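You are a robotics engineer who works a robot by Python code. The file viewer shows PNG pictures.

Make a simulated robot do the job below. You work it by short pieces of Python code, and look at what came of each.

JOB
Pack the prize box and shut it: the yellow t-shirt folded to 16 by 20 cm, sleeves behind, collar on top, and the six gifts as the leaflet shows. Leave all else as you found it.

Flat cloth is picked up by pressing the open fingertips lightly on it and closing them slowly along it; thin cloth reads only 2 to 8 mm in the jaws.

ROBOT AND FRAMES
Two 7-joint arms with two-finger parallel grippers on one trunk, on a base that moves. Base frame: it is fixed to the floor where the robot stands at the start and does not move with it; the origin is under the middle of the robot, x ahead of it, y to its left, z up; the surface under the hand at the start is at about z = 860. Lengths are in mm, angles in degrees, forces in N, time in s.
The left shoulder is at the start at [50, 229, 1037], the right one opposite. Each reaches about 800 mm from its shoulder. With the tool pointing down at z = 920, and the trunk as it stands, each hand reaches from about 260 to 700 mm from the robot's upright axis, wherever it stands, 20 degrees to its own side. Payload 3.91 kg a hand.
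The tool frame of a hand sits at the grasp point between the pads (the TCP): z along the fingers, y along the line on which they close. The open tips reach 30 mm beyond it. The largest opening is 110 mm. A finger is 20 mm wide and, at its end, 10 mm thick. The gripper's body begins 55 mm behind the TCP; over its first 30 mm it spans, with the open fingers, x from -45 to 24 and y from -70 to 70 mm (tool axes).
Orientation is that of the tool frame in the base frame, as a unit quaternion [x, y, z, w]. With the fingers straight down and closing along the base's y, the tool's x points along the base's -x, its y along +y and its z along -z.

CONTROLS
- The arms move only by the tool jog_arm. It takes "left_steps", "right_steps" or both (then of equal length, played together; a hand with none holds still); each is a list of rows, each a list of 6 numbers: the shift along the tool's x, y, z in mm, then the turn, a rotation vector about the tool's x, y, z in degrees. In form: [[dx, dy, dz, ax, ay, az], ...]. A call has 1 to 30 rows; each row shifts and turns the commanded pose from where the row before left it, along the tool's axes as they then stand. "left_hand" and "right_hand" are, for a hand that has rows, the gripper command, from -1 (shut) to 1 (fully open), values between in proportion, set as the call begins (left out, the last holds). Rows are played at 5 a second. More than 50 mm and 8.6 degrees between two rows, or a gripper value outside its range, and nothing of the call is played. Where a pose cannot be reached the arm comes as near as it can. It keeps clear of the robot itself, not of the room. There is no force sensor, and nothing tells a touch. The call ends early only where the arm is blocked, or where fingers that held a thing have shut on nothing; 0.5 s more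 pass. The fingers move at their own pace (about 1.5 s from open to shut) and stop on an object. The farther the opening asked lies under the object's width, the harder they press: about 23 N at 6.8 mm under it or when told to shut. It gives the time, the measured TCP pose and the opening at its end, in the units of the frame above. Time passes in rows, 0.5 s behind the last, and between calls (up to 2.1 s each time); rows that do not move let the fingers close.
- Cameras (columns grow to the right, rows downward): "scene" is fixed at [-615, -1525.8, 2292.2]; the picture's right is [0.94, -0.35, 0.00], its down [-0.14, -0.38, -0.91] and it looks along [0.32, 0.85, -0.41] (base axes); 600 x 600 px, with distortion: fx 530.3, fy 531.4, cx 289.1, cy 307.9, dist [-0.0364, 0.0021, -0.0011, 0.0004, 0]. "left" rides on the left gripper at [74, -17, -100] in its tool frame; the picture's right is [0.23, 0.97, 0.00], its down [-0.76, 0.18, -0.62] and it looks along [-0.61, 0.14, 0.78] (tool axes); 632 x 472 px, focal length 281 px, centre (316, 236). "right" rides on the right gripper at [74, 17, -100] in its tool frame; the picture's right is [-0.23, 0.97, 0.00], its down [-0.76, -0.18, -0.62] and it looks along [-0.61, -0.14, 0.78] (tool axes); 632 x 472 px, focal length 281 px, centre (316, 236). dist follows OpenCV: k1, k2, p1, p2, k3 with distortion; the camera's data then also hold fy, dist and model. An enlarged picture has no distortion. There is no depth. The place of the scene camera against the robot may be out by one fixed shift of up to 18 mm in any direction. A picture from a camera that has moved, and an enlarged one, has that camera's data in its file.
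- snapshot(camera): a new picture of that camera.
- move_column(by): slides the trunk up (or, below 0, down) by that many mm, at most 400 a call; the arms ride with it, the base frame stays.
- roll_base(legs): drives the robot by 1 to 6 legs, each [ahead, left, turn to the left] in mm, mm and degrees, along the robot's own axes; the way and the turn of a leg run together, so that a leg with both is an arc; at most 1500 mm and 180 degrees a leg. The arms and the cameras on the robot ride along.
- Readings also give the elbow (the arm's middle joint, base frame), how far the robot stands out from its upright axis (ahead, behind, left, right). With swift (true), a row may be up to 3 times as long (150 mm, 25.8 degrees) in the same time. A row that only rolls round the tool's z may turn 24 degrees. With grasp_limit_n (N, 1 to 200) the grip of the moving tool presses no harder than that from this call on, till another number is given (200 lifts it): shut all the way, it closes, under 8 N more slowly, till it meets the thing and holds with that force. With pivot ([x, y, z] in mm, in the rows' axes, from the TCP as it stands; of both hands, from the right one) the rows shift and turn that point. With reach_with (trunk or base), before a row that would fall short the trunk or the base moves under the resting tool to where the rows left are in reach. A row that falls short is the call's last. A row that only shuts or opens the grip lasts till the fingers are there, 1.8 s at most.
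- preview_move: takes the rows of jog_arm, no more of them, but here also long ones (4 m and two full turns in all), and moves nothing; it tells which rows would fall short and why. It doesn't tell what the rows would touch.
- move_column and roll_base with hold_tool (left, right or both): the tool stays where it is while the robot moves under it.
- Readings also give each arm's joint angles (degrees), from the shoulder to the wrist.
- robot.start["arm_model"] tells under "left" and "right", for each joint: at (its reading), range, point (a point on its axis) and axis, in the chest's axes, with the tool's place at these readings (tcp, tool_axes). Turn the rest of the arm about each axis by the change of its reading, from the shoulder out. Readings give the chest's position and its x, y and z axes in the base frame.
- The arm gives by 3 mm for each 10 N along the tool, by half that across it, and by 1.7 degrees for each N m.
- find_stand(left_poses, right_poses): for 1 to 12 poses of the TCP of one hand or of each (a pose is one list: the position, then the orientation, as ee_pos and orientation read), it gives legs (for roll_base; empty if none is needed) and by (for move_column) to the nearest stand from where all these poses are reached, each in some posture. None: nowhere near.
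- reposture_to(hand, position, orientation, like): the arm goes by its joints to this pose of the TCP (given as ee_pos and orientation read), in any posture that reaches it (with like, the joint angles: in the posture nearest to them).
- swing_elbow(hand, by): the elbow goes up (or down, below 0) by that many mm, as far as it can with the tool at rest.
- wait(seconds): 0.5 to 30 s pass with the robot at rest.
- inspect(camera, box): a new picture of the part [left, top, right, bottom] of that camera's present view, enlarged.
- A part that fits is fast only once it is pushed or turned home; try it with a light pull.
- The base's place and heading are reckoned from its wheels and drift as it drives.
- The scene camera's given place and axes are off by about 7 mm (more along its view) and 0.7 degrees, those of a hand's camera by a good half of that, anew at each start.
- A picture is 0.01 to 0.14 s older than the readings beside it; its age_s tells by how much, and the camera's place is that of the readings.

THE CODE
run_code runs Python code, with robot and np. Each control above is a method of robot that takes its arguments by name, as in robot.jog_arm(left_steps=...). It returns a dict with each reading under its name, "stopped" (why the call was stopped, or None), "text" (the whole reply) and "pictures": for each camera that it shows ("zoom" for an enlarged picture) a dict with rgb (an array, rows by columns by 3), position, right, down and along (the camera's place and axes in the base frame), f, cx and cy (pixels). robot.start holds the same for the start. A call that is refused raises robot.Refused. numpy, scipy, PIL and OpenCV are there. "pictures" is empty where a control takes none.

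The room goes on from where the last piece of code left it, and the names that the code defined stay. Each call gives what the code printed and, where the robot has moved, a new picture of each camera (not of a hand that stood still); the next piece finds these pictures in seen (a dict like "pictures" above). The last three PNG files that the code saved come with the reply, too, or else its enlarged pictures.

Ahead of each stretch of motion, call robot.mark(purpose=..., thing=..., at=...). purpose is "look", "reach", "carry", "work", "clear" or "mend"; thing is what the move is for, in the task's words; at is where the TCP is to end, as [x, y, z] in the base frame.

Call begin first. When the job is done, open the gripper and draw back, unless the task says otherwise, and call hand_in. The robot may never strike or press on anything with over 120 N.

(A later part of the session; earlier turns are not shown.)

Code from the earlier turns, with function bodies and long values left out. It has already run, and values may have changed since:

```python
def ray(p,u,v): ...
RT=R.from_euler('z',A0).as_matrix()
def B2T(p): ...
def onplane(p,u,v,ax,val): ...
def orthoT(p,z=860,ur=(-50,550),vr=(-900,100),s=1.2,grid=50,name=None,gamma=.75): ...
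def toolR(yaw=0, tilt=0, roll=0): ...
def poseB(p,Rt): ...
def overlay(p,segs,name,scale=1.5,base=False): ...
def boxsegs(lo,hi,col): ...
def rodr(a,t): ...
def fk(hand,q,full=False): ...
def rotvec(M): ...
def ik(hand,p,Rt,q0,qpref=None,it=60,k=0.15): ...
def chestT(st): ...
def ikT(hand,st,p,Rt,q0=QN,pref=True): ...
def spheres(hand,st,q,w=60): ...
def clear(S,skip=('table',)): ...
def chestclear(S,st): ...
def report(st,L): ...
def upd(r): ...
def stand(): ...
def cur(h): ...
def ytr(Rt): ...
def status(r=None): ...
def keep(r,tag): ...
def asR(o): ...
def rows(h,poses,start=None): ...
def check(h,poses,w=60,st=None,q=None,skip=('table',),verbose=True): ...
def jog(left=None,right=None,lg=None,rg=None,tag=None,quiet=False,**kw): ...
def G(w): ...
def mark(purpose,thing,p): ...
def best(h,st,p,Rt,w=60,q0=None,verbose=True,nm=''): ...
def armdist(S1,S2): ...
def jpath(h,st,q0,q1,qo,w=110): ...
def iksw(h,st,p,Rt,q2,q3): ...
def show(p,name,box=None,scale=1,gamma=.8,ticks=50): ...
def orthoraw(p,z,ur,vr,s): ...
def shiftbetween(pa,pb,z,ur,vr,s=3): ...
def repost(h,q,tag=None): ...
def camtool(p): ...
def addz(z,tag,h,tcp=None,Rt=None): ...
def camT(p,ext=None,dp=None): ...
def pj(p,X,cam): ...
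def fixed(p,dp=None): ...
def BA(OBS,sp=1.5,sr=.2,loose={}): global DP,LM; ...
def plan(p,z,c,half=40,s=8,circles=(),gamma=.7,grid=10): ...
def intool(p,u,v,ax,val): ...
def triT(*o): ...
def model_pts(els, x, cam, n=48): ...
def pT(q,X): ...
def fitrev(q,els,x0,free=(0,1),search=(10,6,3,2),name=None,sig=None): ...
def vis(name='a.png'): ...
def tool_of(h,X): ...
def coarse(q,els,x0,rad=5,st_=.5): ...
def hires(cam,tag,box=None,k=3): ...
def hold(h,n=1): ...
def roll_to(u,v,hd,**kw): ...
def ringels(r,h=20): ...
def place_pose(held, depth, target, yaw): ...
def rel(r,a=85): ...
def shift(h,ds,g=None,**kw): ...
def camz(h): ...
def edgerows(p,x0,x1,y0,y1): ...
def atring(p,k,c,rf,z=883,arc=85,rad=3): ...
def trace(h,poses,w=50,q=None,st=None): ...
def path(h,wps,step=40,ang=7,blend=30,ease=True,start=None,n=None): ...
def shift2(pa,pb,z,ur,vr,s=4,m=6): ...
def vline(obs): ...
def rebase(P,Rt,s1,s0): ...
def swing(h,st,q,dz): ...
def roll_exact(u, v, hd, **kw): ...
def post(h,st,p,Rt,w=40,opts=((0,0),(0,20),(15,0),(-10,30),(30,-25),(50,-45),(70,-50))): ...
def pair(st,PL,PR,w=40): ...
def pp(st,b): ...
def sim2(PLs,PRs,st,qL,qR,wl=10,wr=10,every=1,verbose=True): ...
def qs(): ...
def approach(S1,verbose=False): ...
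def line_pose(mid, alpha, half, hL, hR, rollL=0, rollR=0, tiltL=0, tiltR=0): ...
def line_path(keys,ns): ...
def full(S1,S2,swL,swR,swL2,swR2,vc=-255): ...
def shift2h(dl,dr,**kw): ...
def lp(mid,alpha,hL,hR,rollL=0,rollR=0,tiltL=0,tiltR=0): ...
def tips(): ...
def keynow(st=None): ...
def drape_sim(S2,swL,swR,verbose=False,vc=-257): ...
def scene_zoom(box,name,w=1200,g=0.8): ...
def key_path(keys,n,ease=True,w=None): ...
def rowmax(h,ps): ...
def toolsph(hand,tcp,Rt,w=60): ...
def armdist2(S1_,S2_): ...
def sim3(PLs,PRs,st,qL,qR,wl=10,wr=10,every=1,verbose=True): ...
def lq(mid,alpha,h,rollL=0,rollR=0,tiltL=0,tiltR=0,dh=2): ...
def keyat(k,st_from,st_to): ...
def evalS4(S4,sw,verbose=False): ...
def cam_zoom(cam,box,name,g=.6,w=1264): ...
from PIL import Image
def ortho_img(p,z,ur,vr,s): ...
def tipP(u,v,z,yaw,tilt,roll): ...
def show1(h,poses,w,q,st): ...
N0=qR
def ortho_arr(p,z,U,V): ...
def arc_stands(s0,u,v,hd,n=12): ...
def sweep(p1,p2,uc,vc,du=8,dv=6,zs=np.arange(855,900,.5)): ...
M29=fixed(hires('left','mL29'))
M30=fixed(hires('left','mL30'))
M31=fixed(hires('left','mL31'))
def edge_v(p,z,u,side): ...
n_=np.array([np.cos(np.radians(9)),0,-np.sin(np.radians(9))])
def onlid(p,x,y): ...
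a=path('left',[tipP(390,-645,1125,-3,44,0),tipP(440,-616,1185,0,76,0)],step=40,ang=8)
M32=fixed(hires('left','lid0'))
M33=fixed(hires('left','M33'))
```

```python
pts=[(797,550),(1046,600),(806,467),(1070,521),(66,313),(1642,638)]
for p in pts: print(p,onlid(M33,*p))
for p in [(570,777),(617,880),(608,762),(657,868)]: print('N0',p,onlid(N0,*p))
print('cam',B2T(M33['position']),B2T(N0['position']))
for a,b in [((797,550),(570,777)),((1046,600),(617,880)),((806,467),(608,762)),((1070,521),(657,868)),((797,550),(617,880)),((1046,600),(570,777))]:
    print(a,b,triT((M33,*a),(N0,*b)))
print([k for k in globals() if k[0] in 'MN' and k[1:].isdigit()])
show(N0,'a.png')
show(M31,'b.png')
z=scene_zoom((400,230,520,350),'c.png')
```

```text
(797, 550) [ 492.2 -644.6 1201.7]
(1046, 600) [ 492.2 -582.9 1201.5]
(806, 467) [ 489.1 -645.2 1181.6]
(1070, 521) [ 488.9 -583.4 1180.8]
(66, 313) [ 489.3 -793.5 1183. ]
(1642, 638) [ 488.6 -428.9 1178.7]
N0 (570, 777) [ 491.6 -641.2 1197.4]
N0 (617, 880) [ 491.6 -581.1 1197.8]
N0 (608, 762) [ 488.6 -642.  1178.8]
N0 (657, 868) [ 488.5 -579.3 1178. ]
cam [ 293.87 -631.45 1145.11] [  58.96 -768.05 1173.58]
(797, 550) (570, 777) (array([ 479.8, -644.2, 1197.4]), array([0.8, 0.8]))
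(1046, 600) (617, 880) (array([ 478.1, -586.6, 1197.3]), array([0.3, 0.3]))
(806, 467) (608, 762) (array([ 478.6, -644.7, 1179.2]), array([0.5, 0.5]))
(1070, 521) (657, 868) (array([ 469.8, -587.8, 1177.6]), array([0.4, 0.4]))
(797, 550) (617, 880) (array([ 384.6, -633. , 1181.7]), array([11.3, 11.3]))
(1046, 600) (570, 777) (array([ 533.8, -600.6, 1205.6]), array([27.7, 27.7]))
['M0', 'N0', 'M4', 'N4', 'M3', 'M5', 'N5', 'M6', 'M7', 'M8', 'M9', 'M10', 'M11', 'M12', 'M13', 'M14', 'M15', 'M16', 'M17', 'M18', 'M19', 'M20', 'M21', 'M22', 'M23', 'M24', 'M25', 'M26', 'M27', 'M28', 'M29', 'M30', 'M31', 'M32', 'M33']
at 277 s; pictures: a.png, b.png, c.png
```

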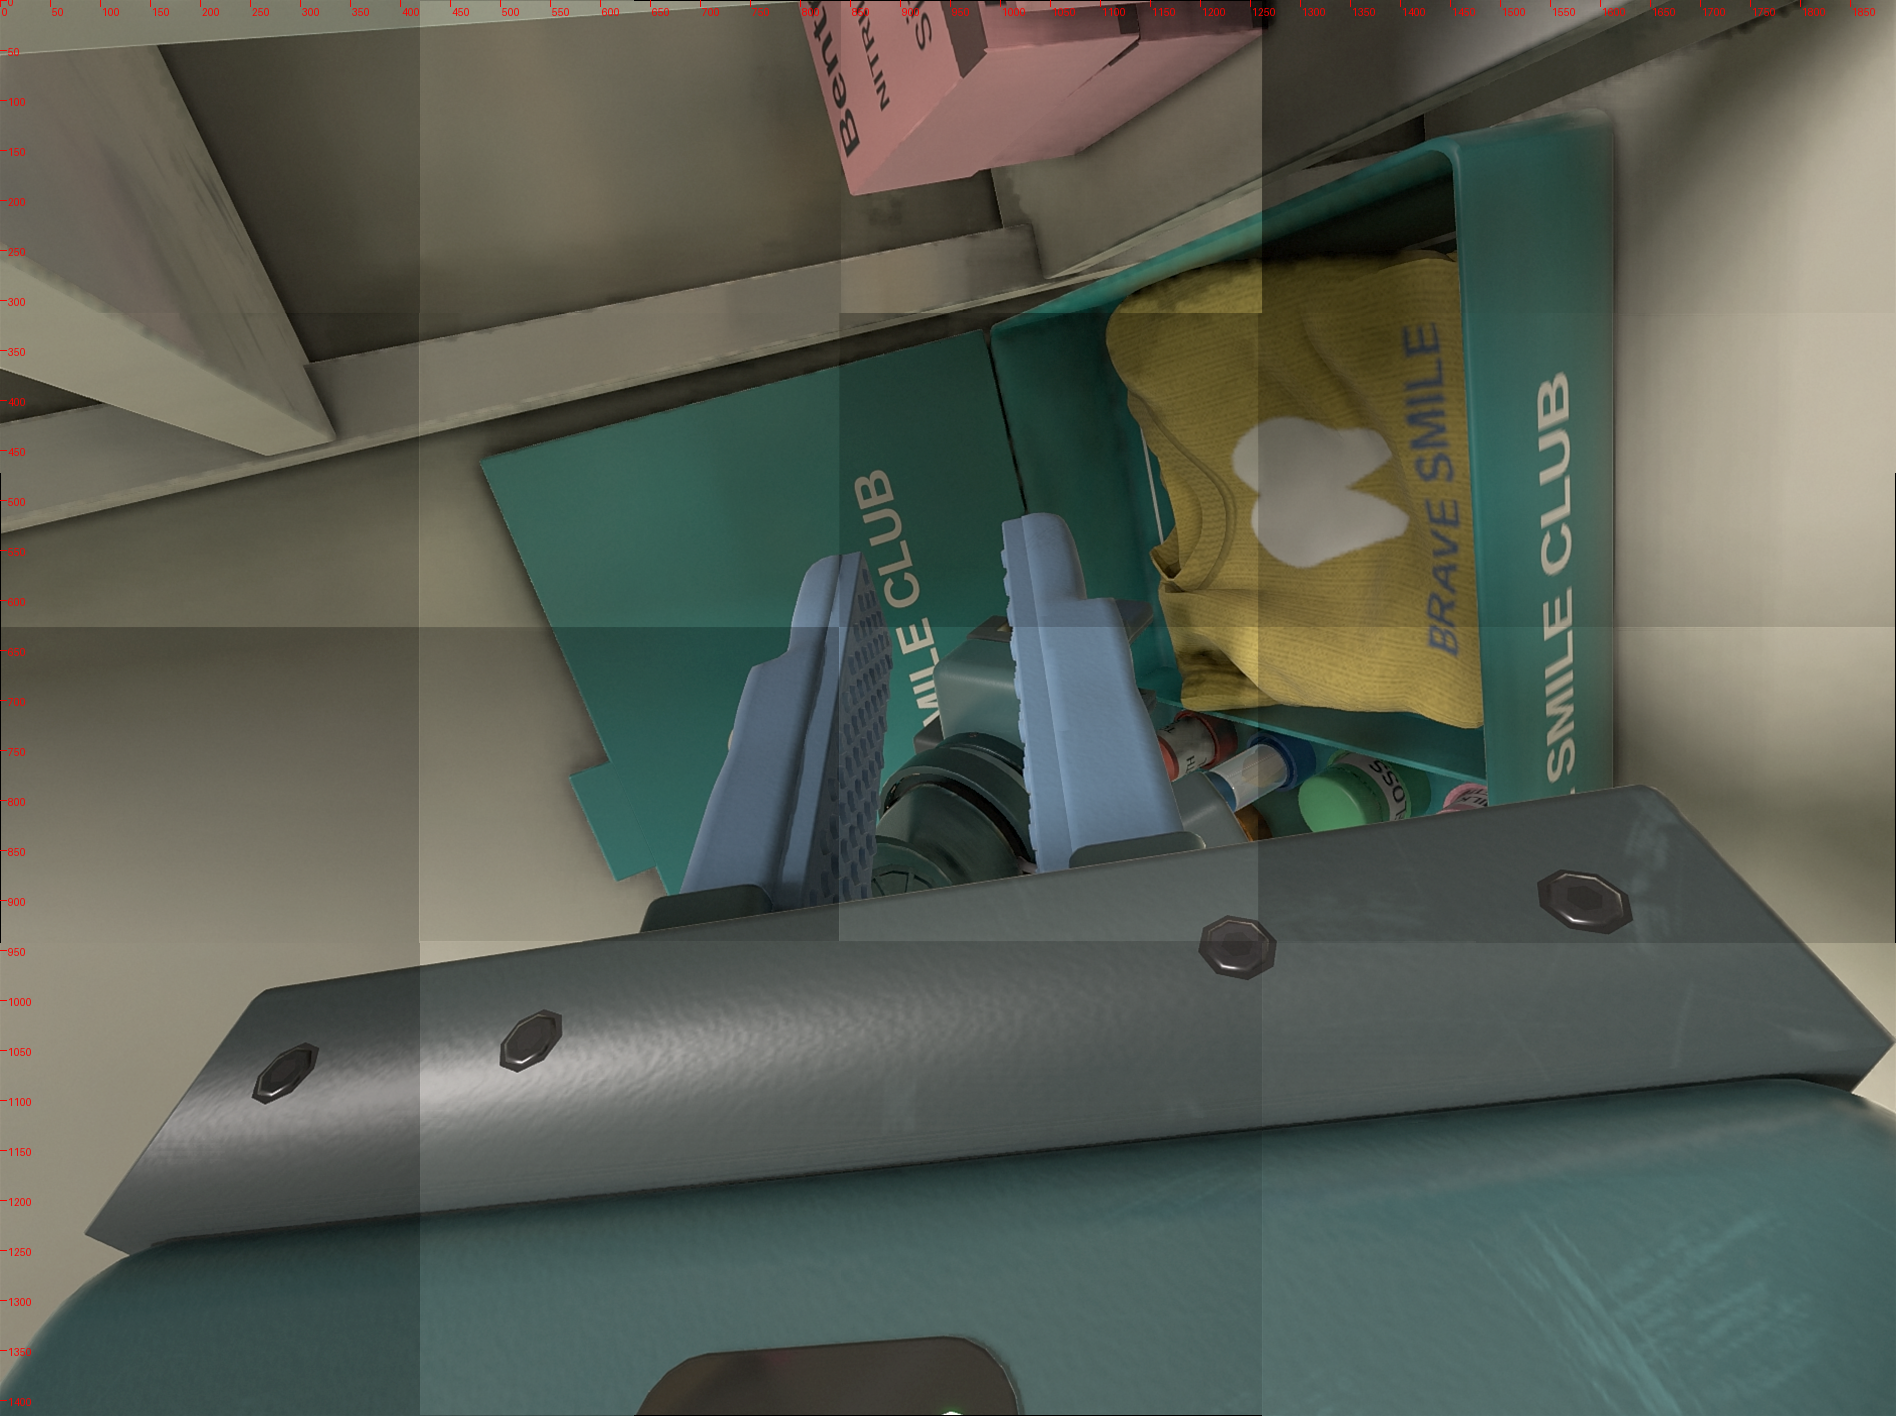

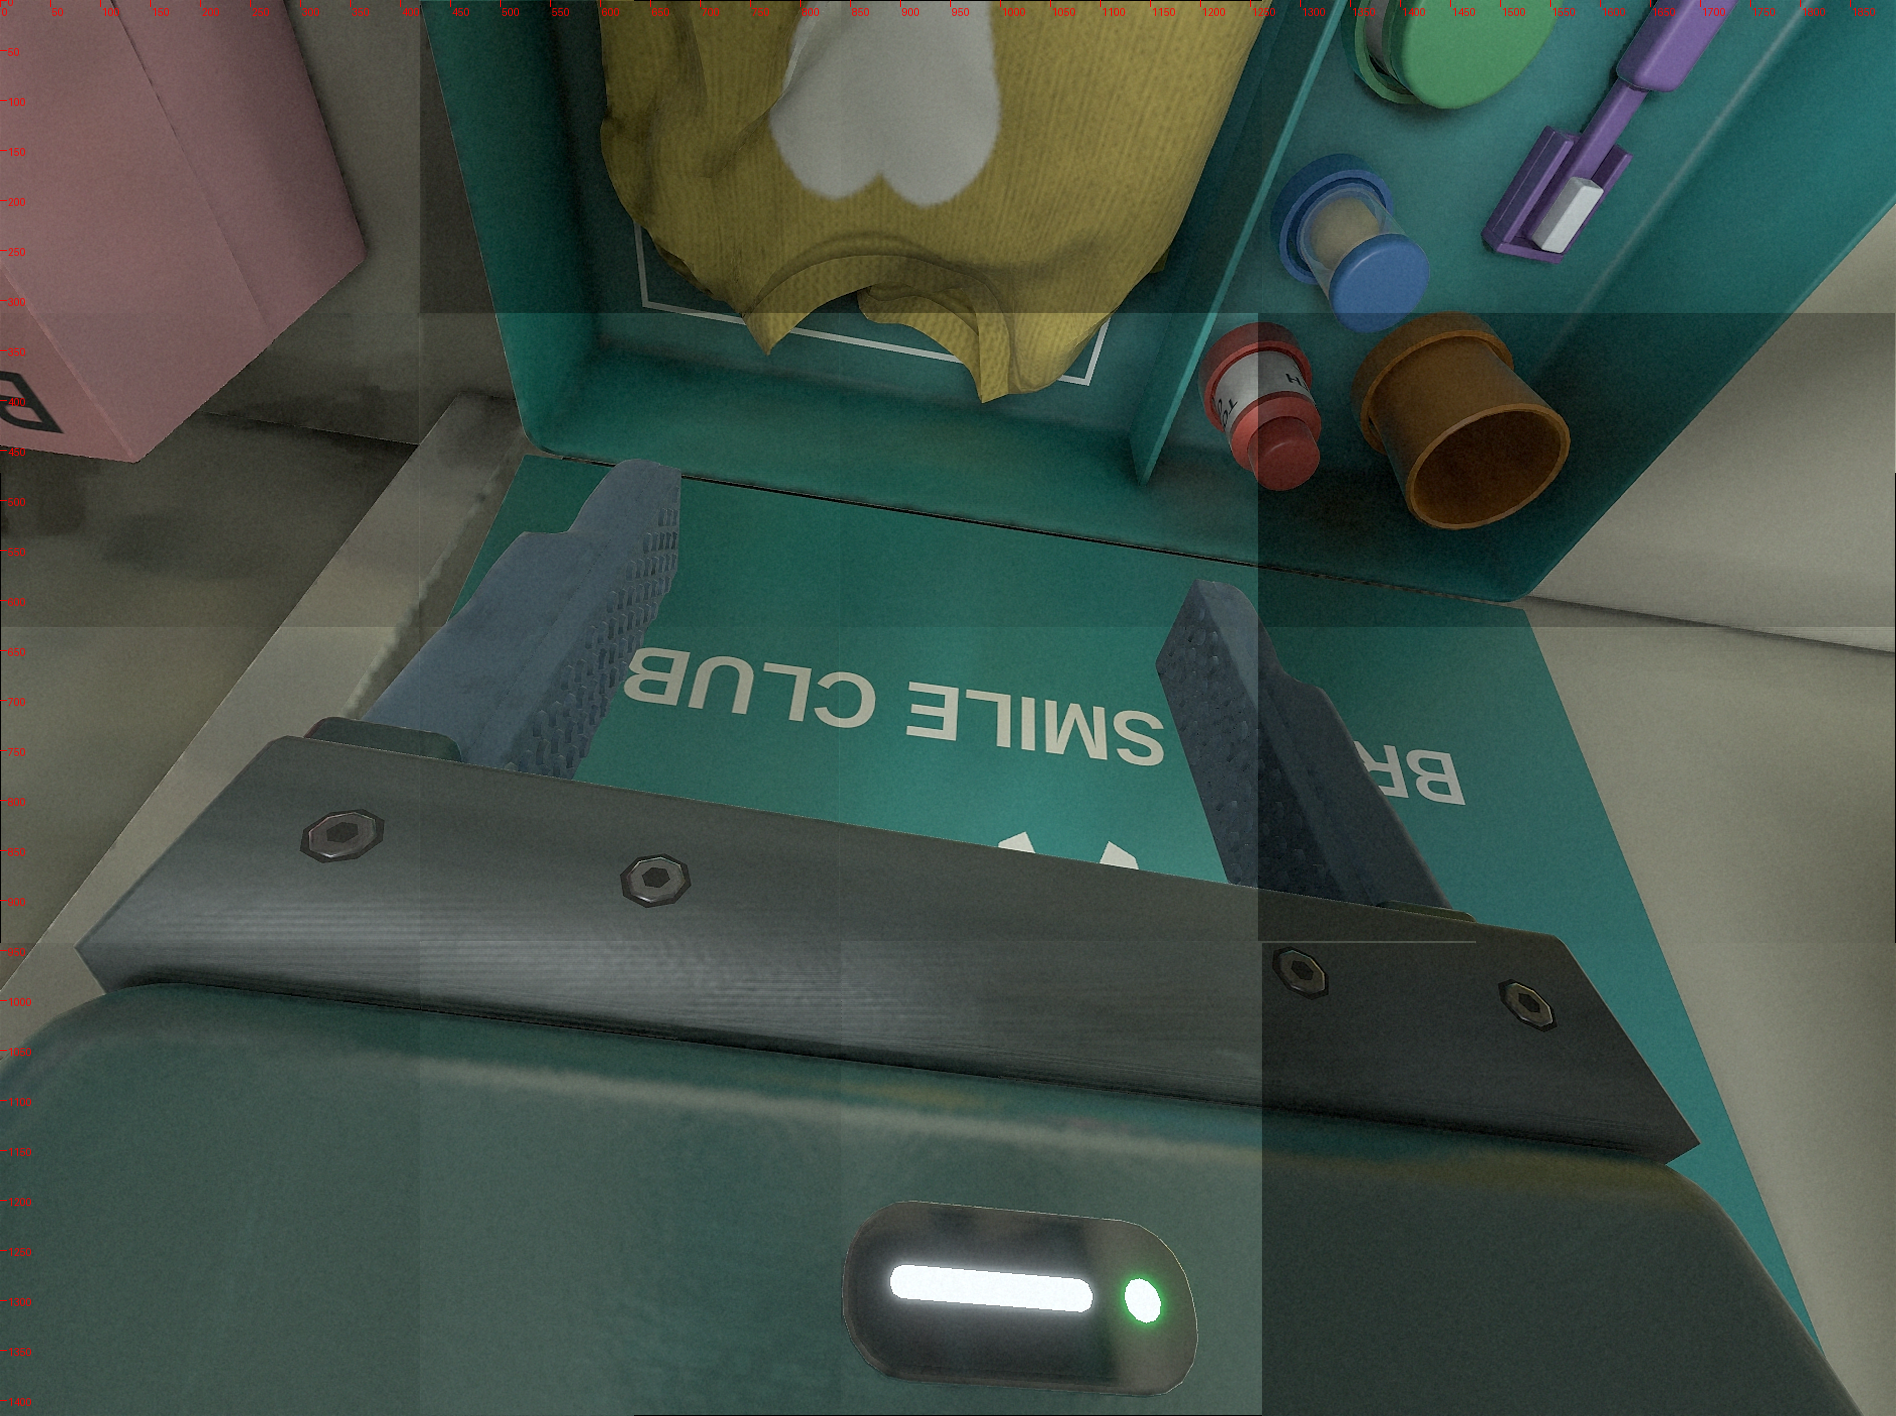

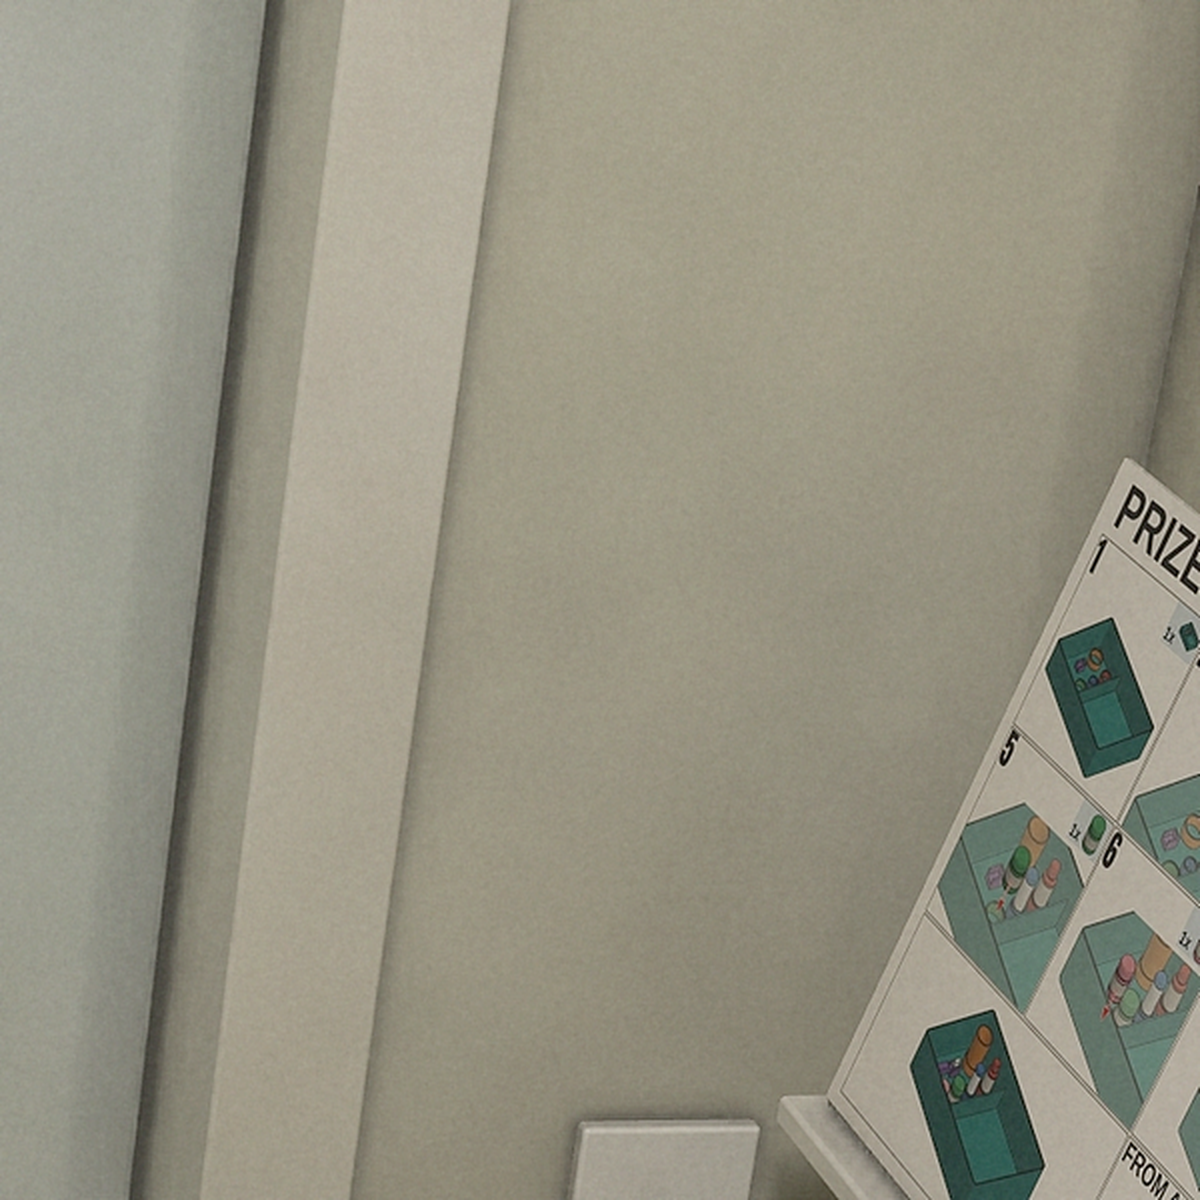

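```python
for zz in (935,938,941):
    a=onplane(M31,525,455,2,zz); b=onplane(M31,1525,610,2,zz); print(zz,a.round(1),b.round(1),np.linalg.norm(a-b).round(1))
print(B2T(M31['position']))
for uu in (474,478,482,486):
    a=onplane(M33,66,313,0,uu); b=onplane(M33,1642,638,0,uu); t=[onplane(M33,*p,0,uu).round(1) for p in pts[:4]]; print(uu,a.round(1),b.round(1),np.linalg.norm(a-b).round(1),t)
print('N0 corner',triT((M33,66,313),(N0,481,461)), triT((M31,525,455),(N0,981,329)))
print(onplane(M33,1453,826,2,1244),onplane(M33,1580,843,2,1244))
show(M33,'a.png',box=[650,380,1250,700],scale=3,gamma=.6)
z=scene_zoom((480,360,600,480),'b.png')
s=robot.snapshot(camera='scene')['pictures']['scene']; Image.fromarray(s['rgb']).resize((1200,1200),Image.LANCZOS).save('c.png')
```

```text
935 [ 455.5 -796.   935. ] [ 445.1 -443.6  935. ] 352.6
938 [ 453.2 -794.5  938. ] [ 442.8 -446.6  938. ] 348.1
941 [ 450.8 -793.1  941. ] [ 440.6 -449.7  941. ] 343.5
[ 273.29 -680.57 1167.94]
474 [ 474.  -780.8 1180.1] [ 474.  -444.1 1176.2] 336.8 [array([ 474. , -643.4, 1196.5]), array([ 474. , -587.3, 1196.3]), array([ 474. , -644.1, 1178.8]), array([ 474., -587., 1178.])]
478 [ 478.  -784.2 1180.8] [ 478.  -439.9 1176.9] 344.3 [array([ 478. , -643.6, 1197.6]), array([ 478. , -586.4, 1197.4]), array([ 478. , -644.4, 1179.5]), array([ 478. , -586.1, 1178.8])]
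482 [ 482.  -787.5 1181.6] [ 482.  -435.7 1177.6] 351.8 [array([ 482. , -643.9, 1198.7]), array([ 482. , -585.4, 1198.6]), array([ 482. , -644.7, 1180.3]), array([ 482. , -585.1, 1179.5])]
486 [ 486.  -790.8 1182.4] [ 486.  -431.6 1178.3] 359.2 [array([ 486. , -644.2, 1199.9]), array([ 486. , -584.4, 1199.7]), array([ 486., -645., 1181.]), array([ 486. , -584.1, 1180.2])]
N0 corner (array([ 481.5, -787.7, 1178.9]), array([2.7, 2.7])) (array([ 446.1, -789.1,  945.3]), array([1.7, 1.7]))
[ 493.43 -446.43 1244.  ] [ 497.1  -400.54 1244.  ]
at 277 s; pictures: a.png, b.png, c.png
```

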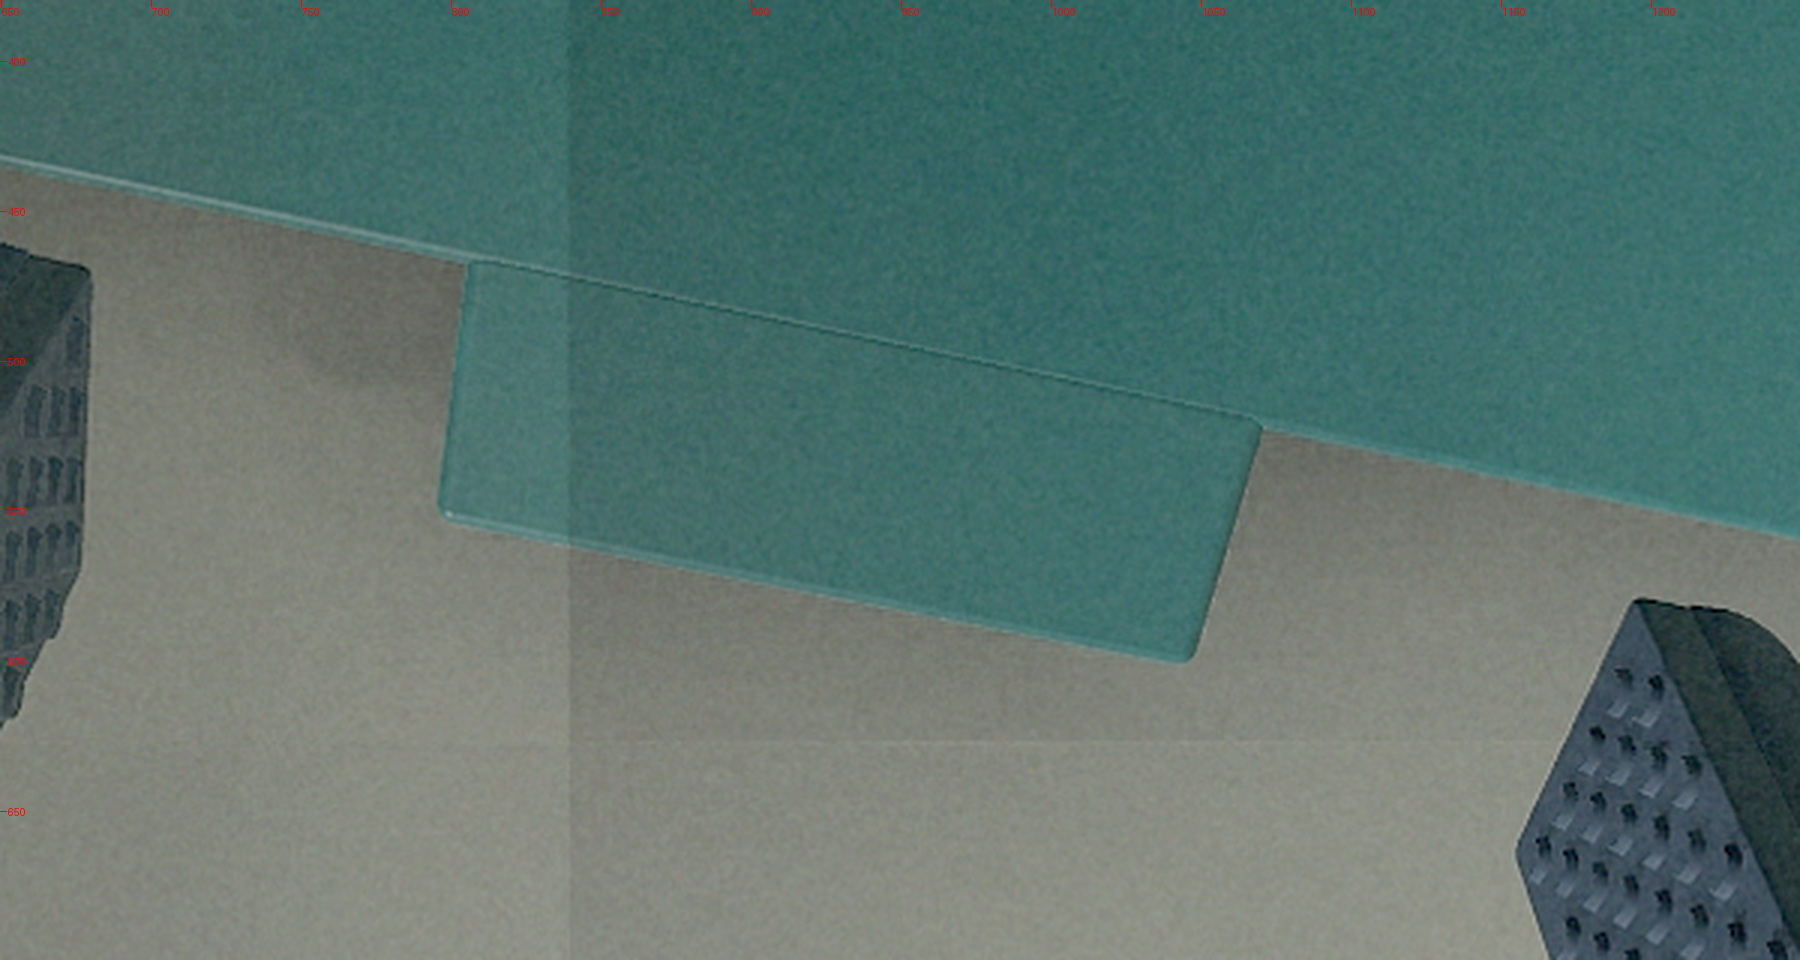

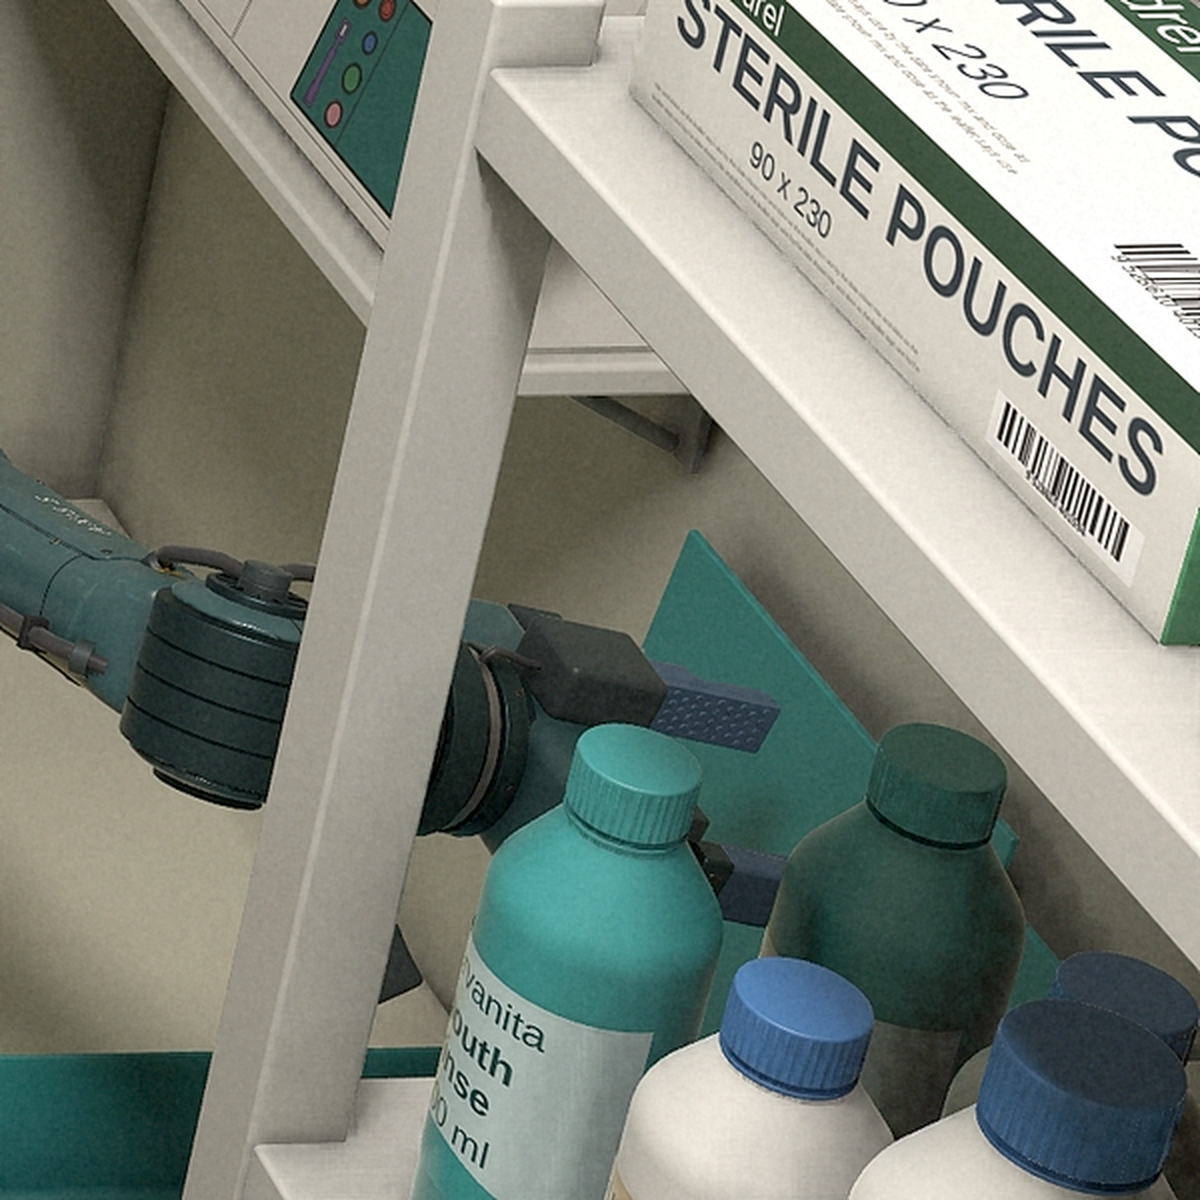

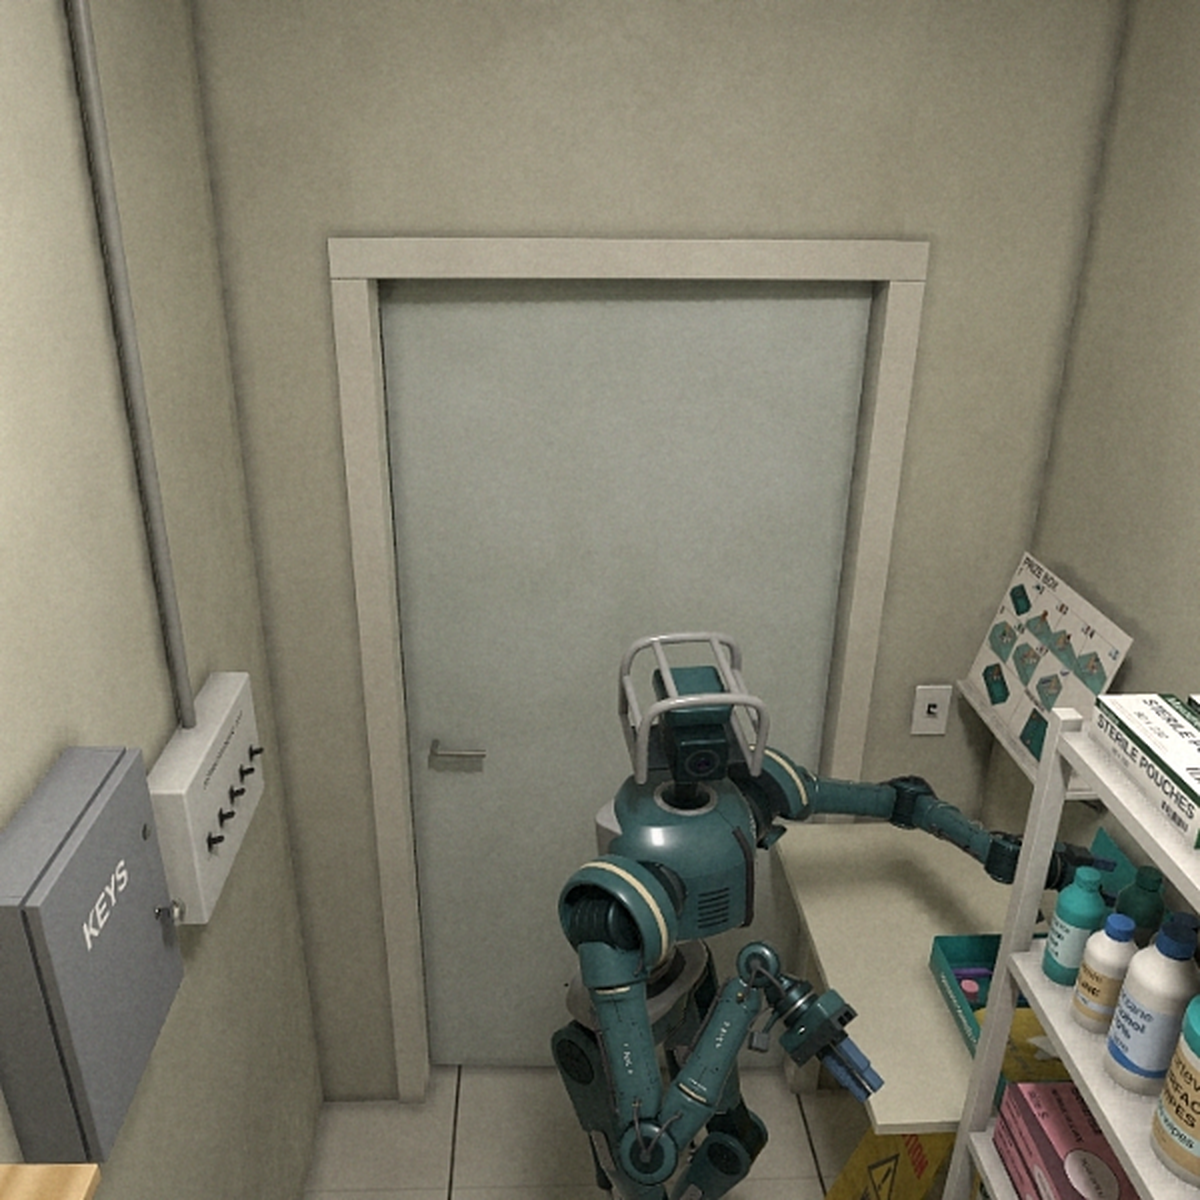

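```python
orthoT(M30,937,(150,520),(-850,-400),3,25,'a.png')
orthoT(M29,937,(150,520),(-850,-400),3,25,'b.png')
Hh=np.array([449,938.]); P0=np.array([483.2,1195.7]); Rr=np.linalg.norm(P0-Hh); a0=np.degrees(np.arctan2(*(P0-Hh))); print(Rr,a0)
def lidpose(a,tilt,v,Rr=Rr):
    Rt=toolR(0,tilt,0); P=np.array([Hh[0]+Rr*np.sin(np.radians(a)),v,Hh[1]+Rr*np.cos(np.radians(a))]); return (P-23*Rt[:,2],Rt)
ps=[lidpose(a,np.interp(a,[-90,a0],[52,76]),-615) for a in np.linspace(a0,-89.5,11)]
show1('left',ps,60,qs()[0],stand())
```

```text
259.9594776114155 7.559688272180494
  l [ 490 -615 1194] [ 0 76  0] [ 68  52 -54  89   5 -76  68] [ 163 -350 1162] (-1, 'back', 19) 280 0
  l [ 446 -615 1196] [ 0 74  0] [ 67  53 -53  99   8 -85  68] [ 161 -339 1163] (37, 'lid3', 19) 274 0
  l [ 402 -615 1190] [ 0 71  0] [ 66  54 -53 108  10 -94  70] [ 159 -334 1160] (68, 'ledge', 15) 252 0
  l [ 360 -615 1177] [ 0 69  0] [  64   54  -53  116   11 -101   72] [ 157 -332 1155] (89, 'ledge', 20) 225 0
  l [ 321 -615 1157] [ 0 66  0] [  62   54  -53  122   12 -108   76] [ 155 -333 1147] (113, 'ledge', 20) 196 0
  l [ 285 -615 1131] [ 0 64  0] [  59   53  -54  128   12 -113   80] [ 152 -337 1135] (130, 'post', 13) 168 0
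  l [ 254 -615 1099] [ 0 62  0] [  58   52  -61  131   13 -115   87] [ 152 -338 1131] (128, 'post', 13) 142 7
  l [ 229 -615 1063] [ 0 59  0] [  60   52  -70  133   14 -115   96] [ 153 -339 1135] (121, 'boxF', 19) 123 11
  l [ 210 -615 1023] [ 0 57  0] [  59   52  -77  133   13 -115  102] [ 151 -342 1127] (81, 'boxF', 19) 111 5
  l [ 199 -615  980] [ 0 55  0] [  55   51  -80  131   11 -113  106] [ 144 -341 1110] (42, 'boxF', 19) 105 0
  l [ 195 -615  936] [ 0 52  0] [  51   50  -82  128    8 -109  109] [ 137 -339 1096] (9, 'boxF', 19) 106 0
at 277 s; pictures: a.png, b.png
```

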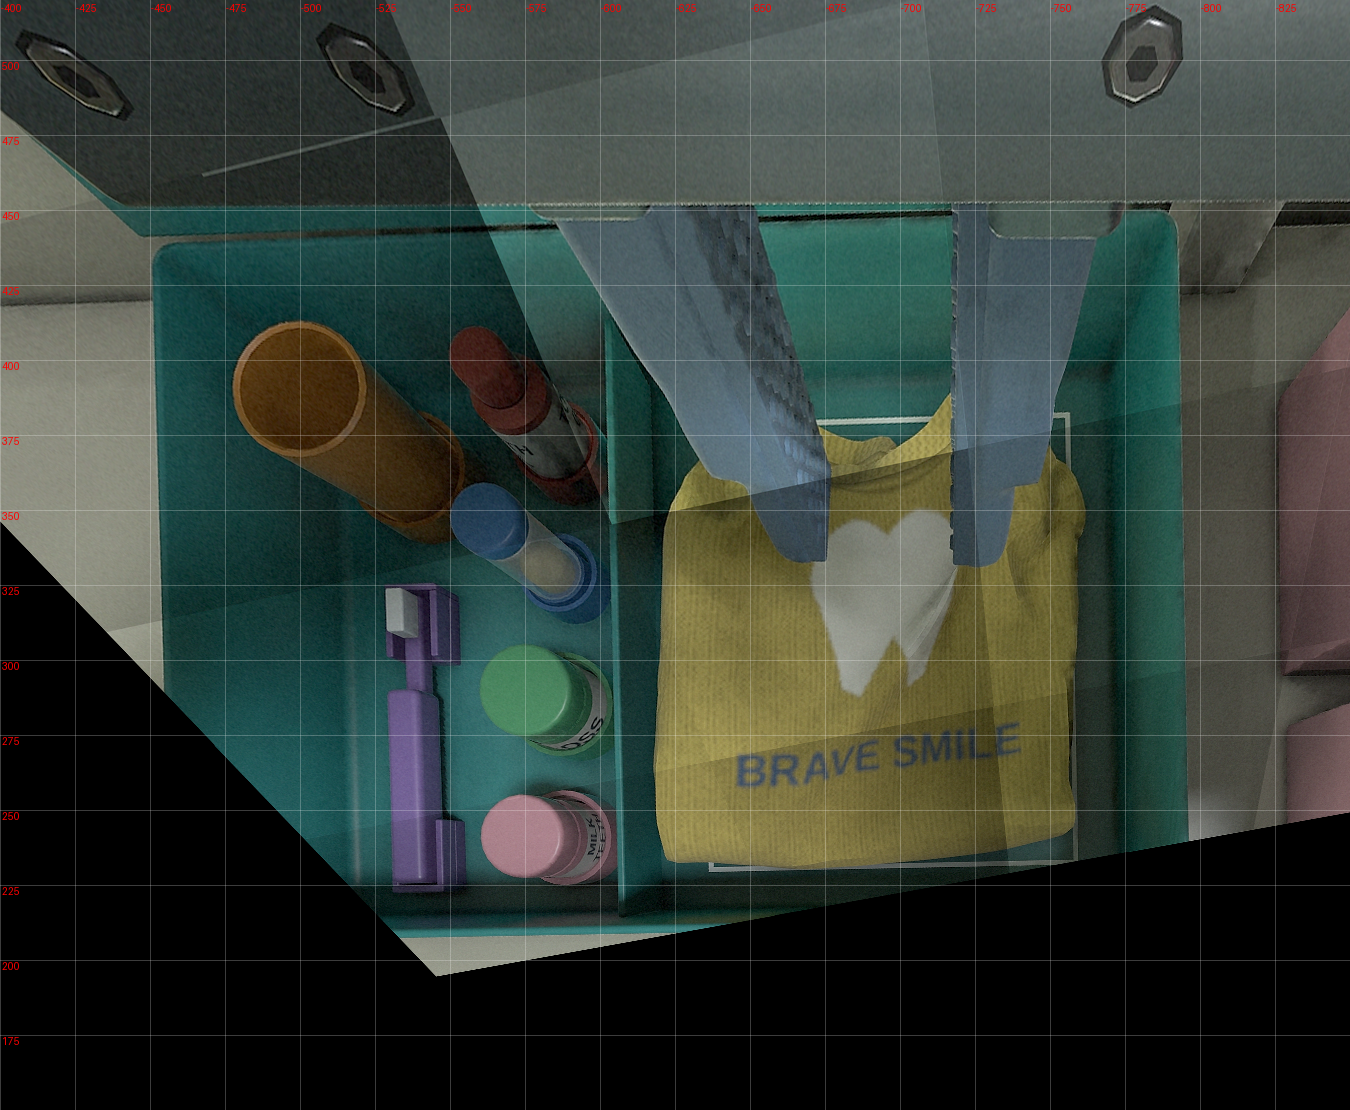

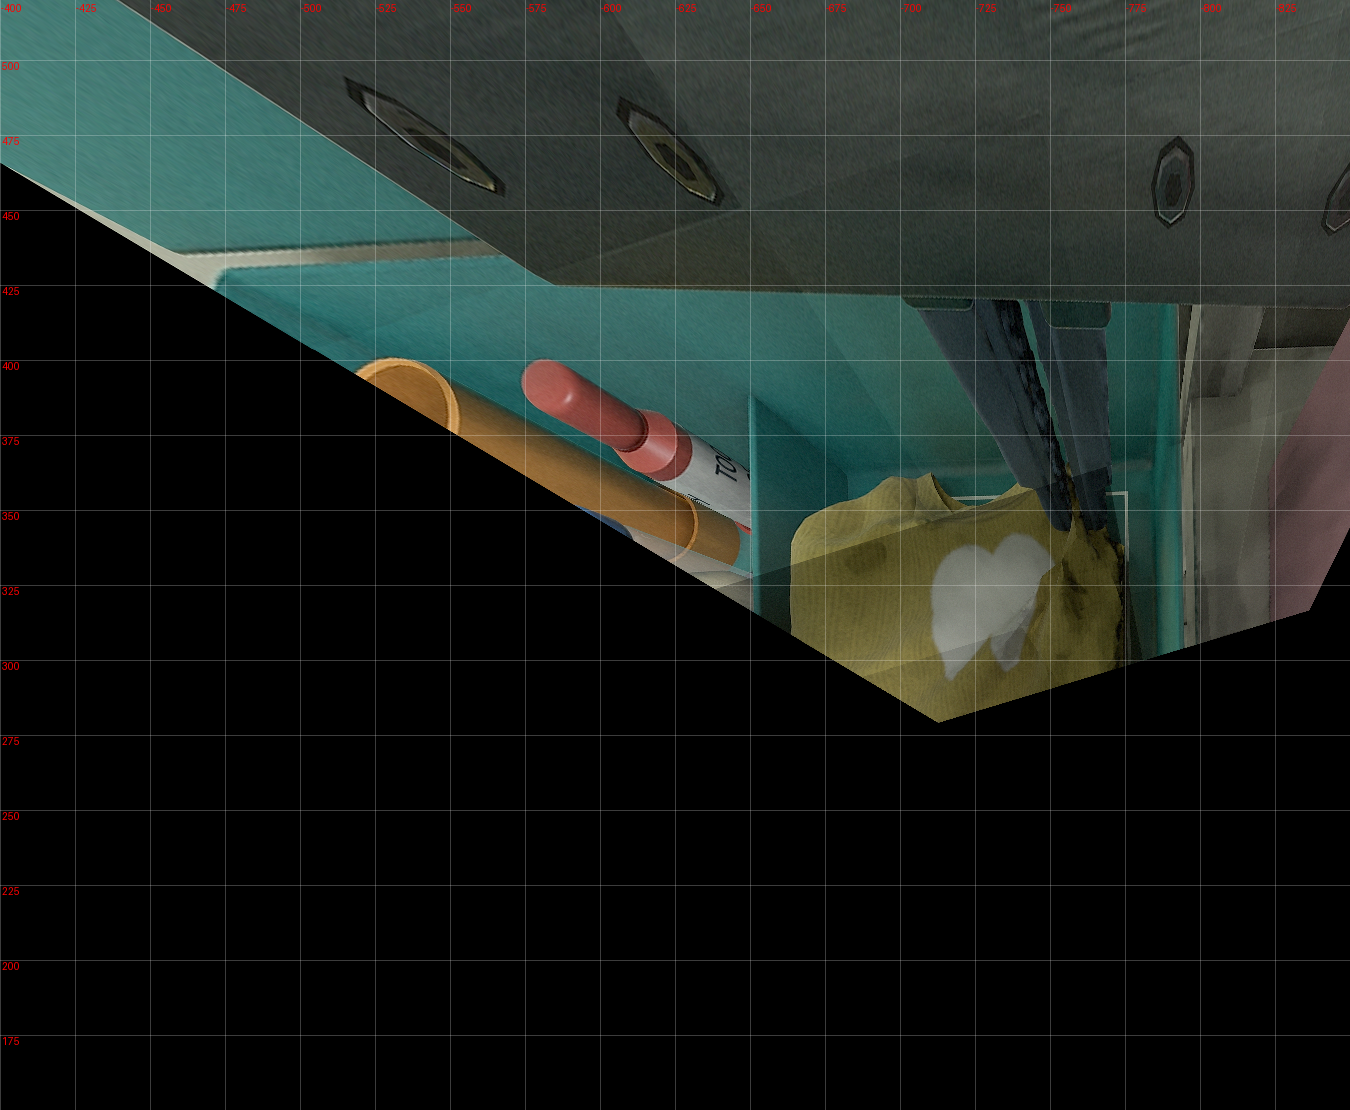

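```python
Hh=np.array([448,937.]); P0=np.array([483.2,1195.0]); Rr=np.linalg.norm(P0-Hh); a0=np.degrees(np.arctan2(*(P0-Hh))); print(Rr,a0)
def lidpose(a,tilt,v,Rr=Rr):
    Rt=toolR(1,tilt,0); P=np.array([Hh[0]+Rr*np.sin(np.radians(a)),v,Hh[1]+Rr*np.cos(np.radians(a))]); P[1]+=(P[0]-483)*0.02; return (P-23*Rt[:,2],Rt)
for tl in ([[-90,-50,a0],[40,45,76]],[[-90,-50,a0],[25,35,76]]):
    ps=[lidpose(a,np.interp(a,*tl),-615) for a in np.linspace(a0,-89.5,11)]
    show1('left',ps,60,qs()[0],stand()); print()
```

```text
260.3901687852289 7.769130026964259
  l [ 490 -615 1193] [ 1 76  0] [ 68  51 -54  89   4 -77  68] [ 163 -353 1162] (-2, 'back', 16) 278 0
  l [ 446 -616 1195] [ 1 71  0] [ 68  52 -53  98  10 -88  67] [ 163 -347 1165] (36, 'lid3', 16) 275 0
  l [ 402 -617 1189] [ 1 66  0] [ 68  52 -51 105  15 -97  68] [ 163 -345 1164] (69, 'ledge', 15) 257 0
  l [ 359 -617 1176] [ 1 60  0] [  67   52  -50  112   20 -105   70] [ 162 -347 1161] (89, 'ledge', 20) 237 0
  l [ 319 -618 1156] [ 1 55  0] [  65   51  -49  117   24 -112   73] [ 161 -351 1153] (112, 'ledge', 20) 213 0
  l [ 283 -619 1129] [ 1 50  0] [  66   52  -53  121   32 -115   81] [ 162 -347 1158] (126, 'post', 13) 194 1
  l [ 252 -620 1097] [ 1 45  0] [  68   53  -60  125   38 -115   90] [ 162 -343 1164] (124, 'post', 13) 179 1
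  l [ 227 -620 1061] [ 1 44  0] [  64   52  -63  128   36 -115   96] [ 158 -343 1149] (122, 'boxF', 19) 159 0
  l [ 208 -621 1021] [ 1 42  0] [  59   52  -66  130   32 -113  100] [ 153 -342 1132] (82, 'boxF', 16) 145 0
  l [ 196 -621  978] [ 1 41  0] [  55   51  -70  129   28 -110  103] [ 146 -339 1115] (41, 'boxF', 16) 137 0
  l [ 192 -621  934] [ 1 40  0] [  51   51  -73  126   24 -105  105] [ 139 -336 1100] (9, 'boxF', 16) 137 0

  l [ 490 -615 1193] [ 1 76  0] [ 68  51 -54  89   4 -77  68] [ 163 -353 1162] (-2, 'back', 16) 278 0
  l [ 446 -616 1195] [ 1 69  0] [ 69  52 -52  97  12 -88  66] [ 164 -349 1166] (36, 'lid3', 16) 275 0
  l [ 401 -617 1189] [ 1 62  0] [ 69  52 -50 104  19 -98  66] [ 164 -349 1167] (68, 'ledge', 15) 261 0
  l [ 359 -618 1175] [ 1 55  0] [  68   51  -48  109   25 -107   68] [ 164 -353 1165] (86, 'ledge', 15) 243 0
  l [ 319 -618 1155] [ 1 48  0] [  66   50  -46  113   31 -114   72] [ 163 -357 1157] (107, 'ledge', 15) 226 0
  l [ 282 -619 1129] [ 1 41  0] [  70   52  -53  117   42 -115   81] [ 165 -348 1171] (127, 'board', 13) 212 0
  l [ 251 -620 1097] [ 1 35  0] [  69   53  -55  120   49 -115   87] [ 163 -345 1167] (125, 'post', 13) 203 0
  l [ 226 -620 1060] [ 1 32  0] [  64   53  -56  123   49 -114   92] [ 158 -341 1151] (123, 'boxF', 19) 188 0
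  l [ 207 -621 1020] [ 1 30  0] [  59   53  -58  125   47 -111   96] [ 153 -337 1134] (82, 'boxF', 16) 178 0
  l [ 195 -621  977] [ 1 28  0] [  54   53  -60  124   45 -107   98] [ 146 -331 1119] (42, 'boxF', 16) 174 0
  l [ 191 -621  933] [ 1 25  0] [  50   53  -63  122   42 -101   98] [ 138 -326 1105] (9, 'boxF', 16) 175 0
at 277 s; pictures: none, as the robot has not moved
```

```python
tgt=lidpose(a0,76,-615)
mark('reach','prize box lid',tgt[0])
ps=path('left',[tgt],step=20)
jog(left=ps,lg=G(76))
M34=fixed(hires('left','M34')); show(M34,'a.png',gamma=.65)
```

```text
left [ 461.7 -614.9 1200.9] ytr [ 1.1 75.8 -0.1] w 75.7 q [ 68  51 -53  88   4 -78  68] elbow [ 163. -354. 1161.]
right [ -96.5 -961.6 1139.5] ytr [ 51.   -7.6 -64.4] w 22.3 q [  31   23  -33  144   -8 -109  -53] elbow [-369. -949.  990.]
stand [-319.6 -549.9  -39.6 1229.5] t 278.7
at 279 s; pictures: scene, left, a.png
```

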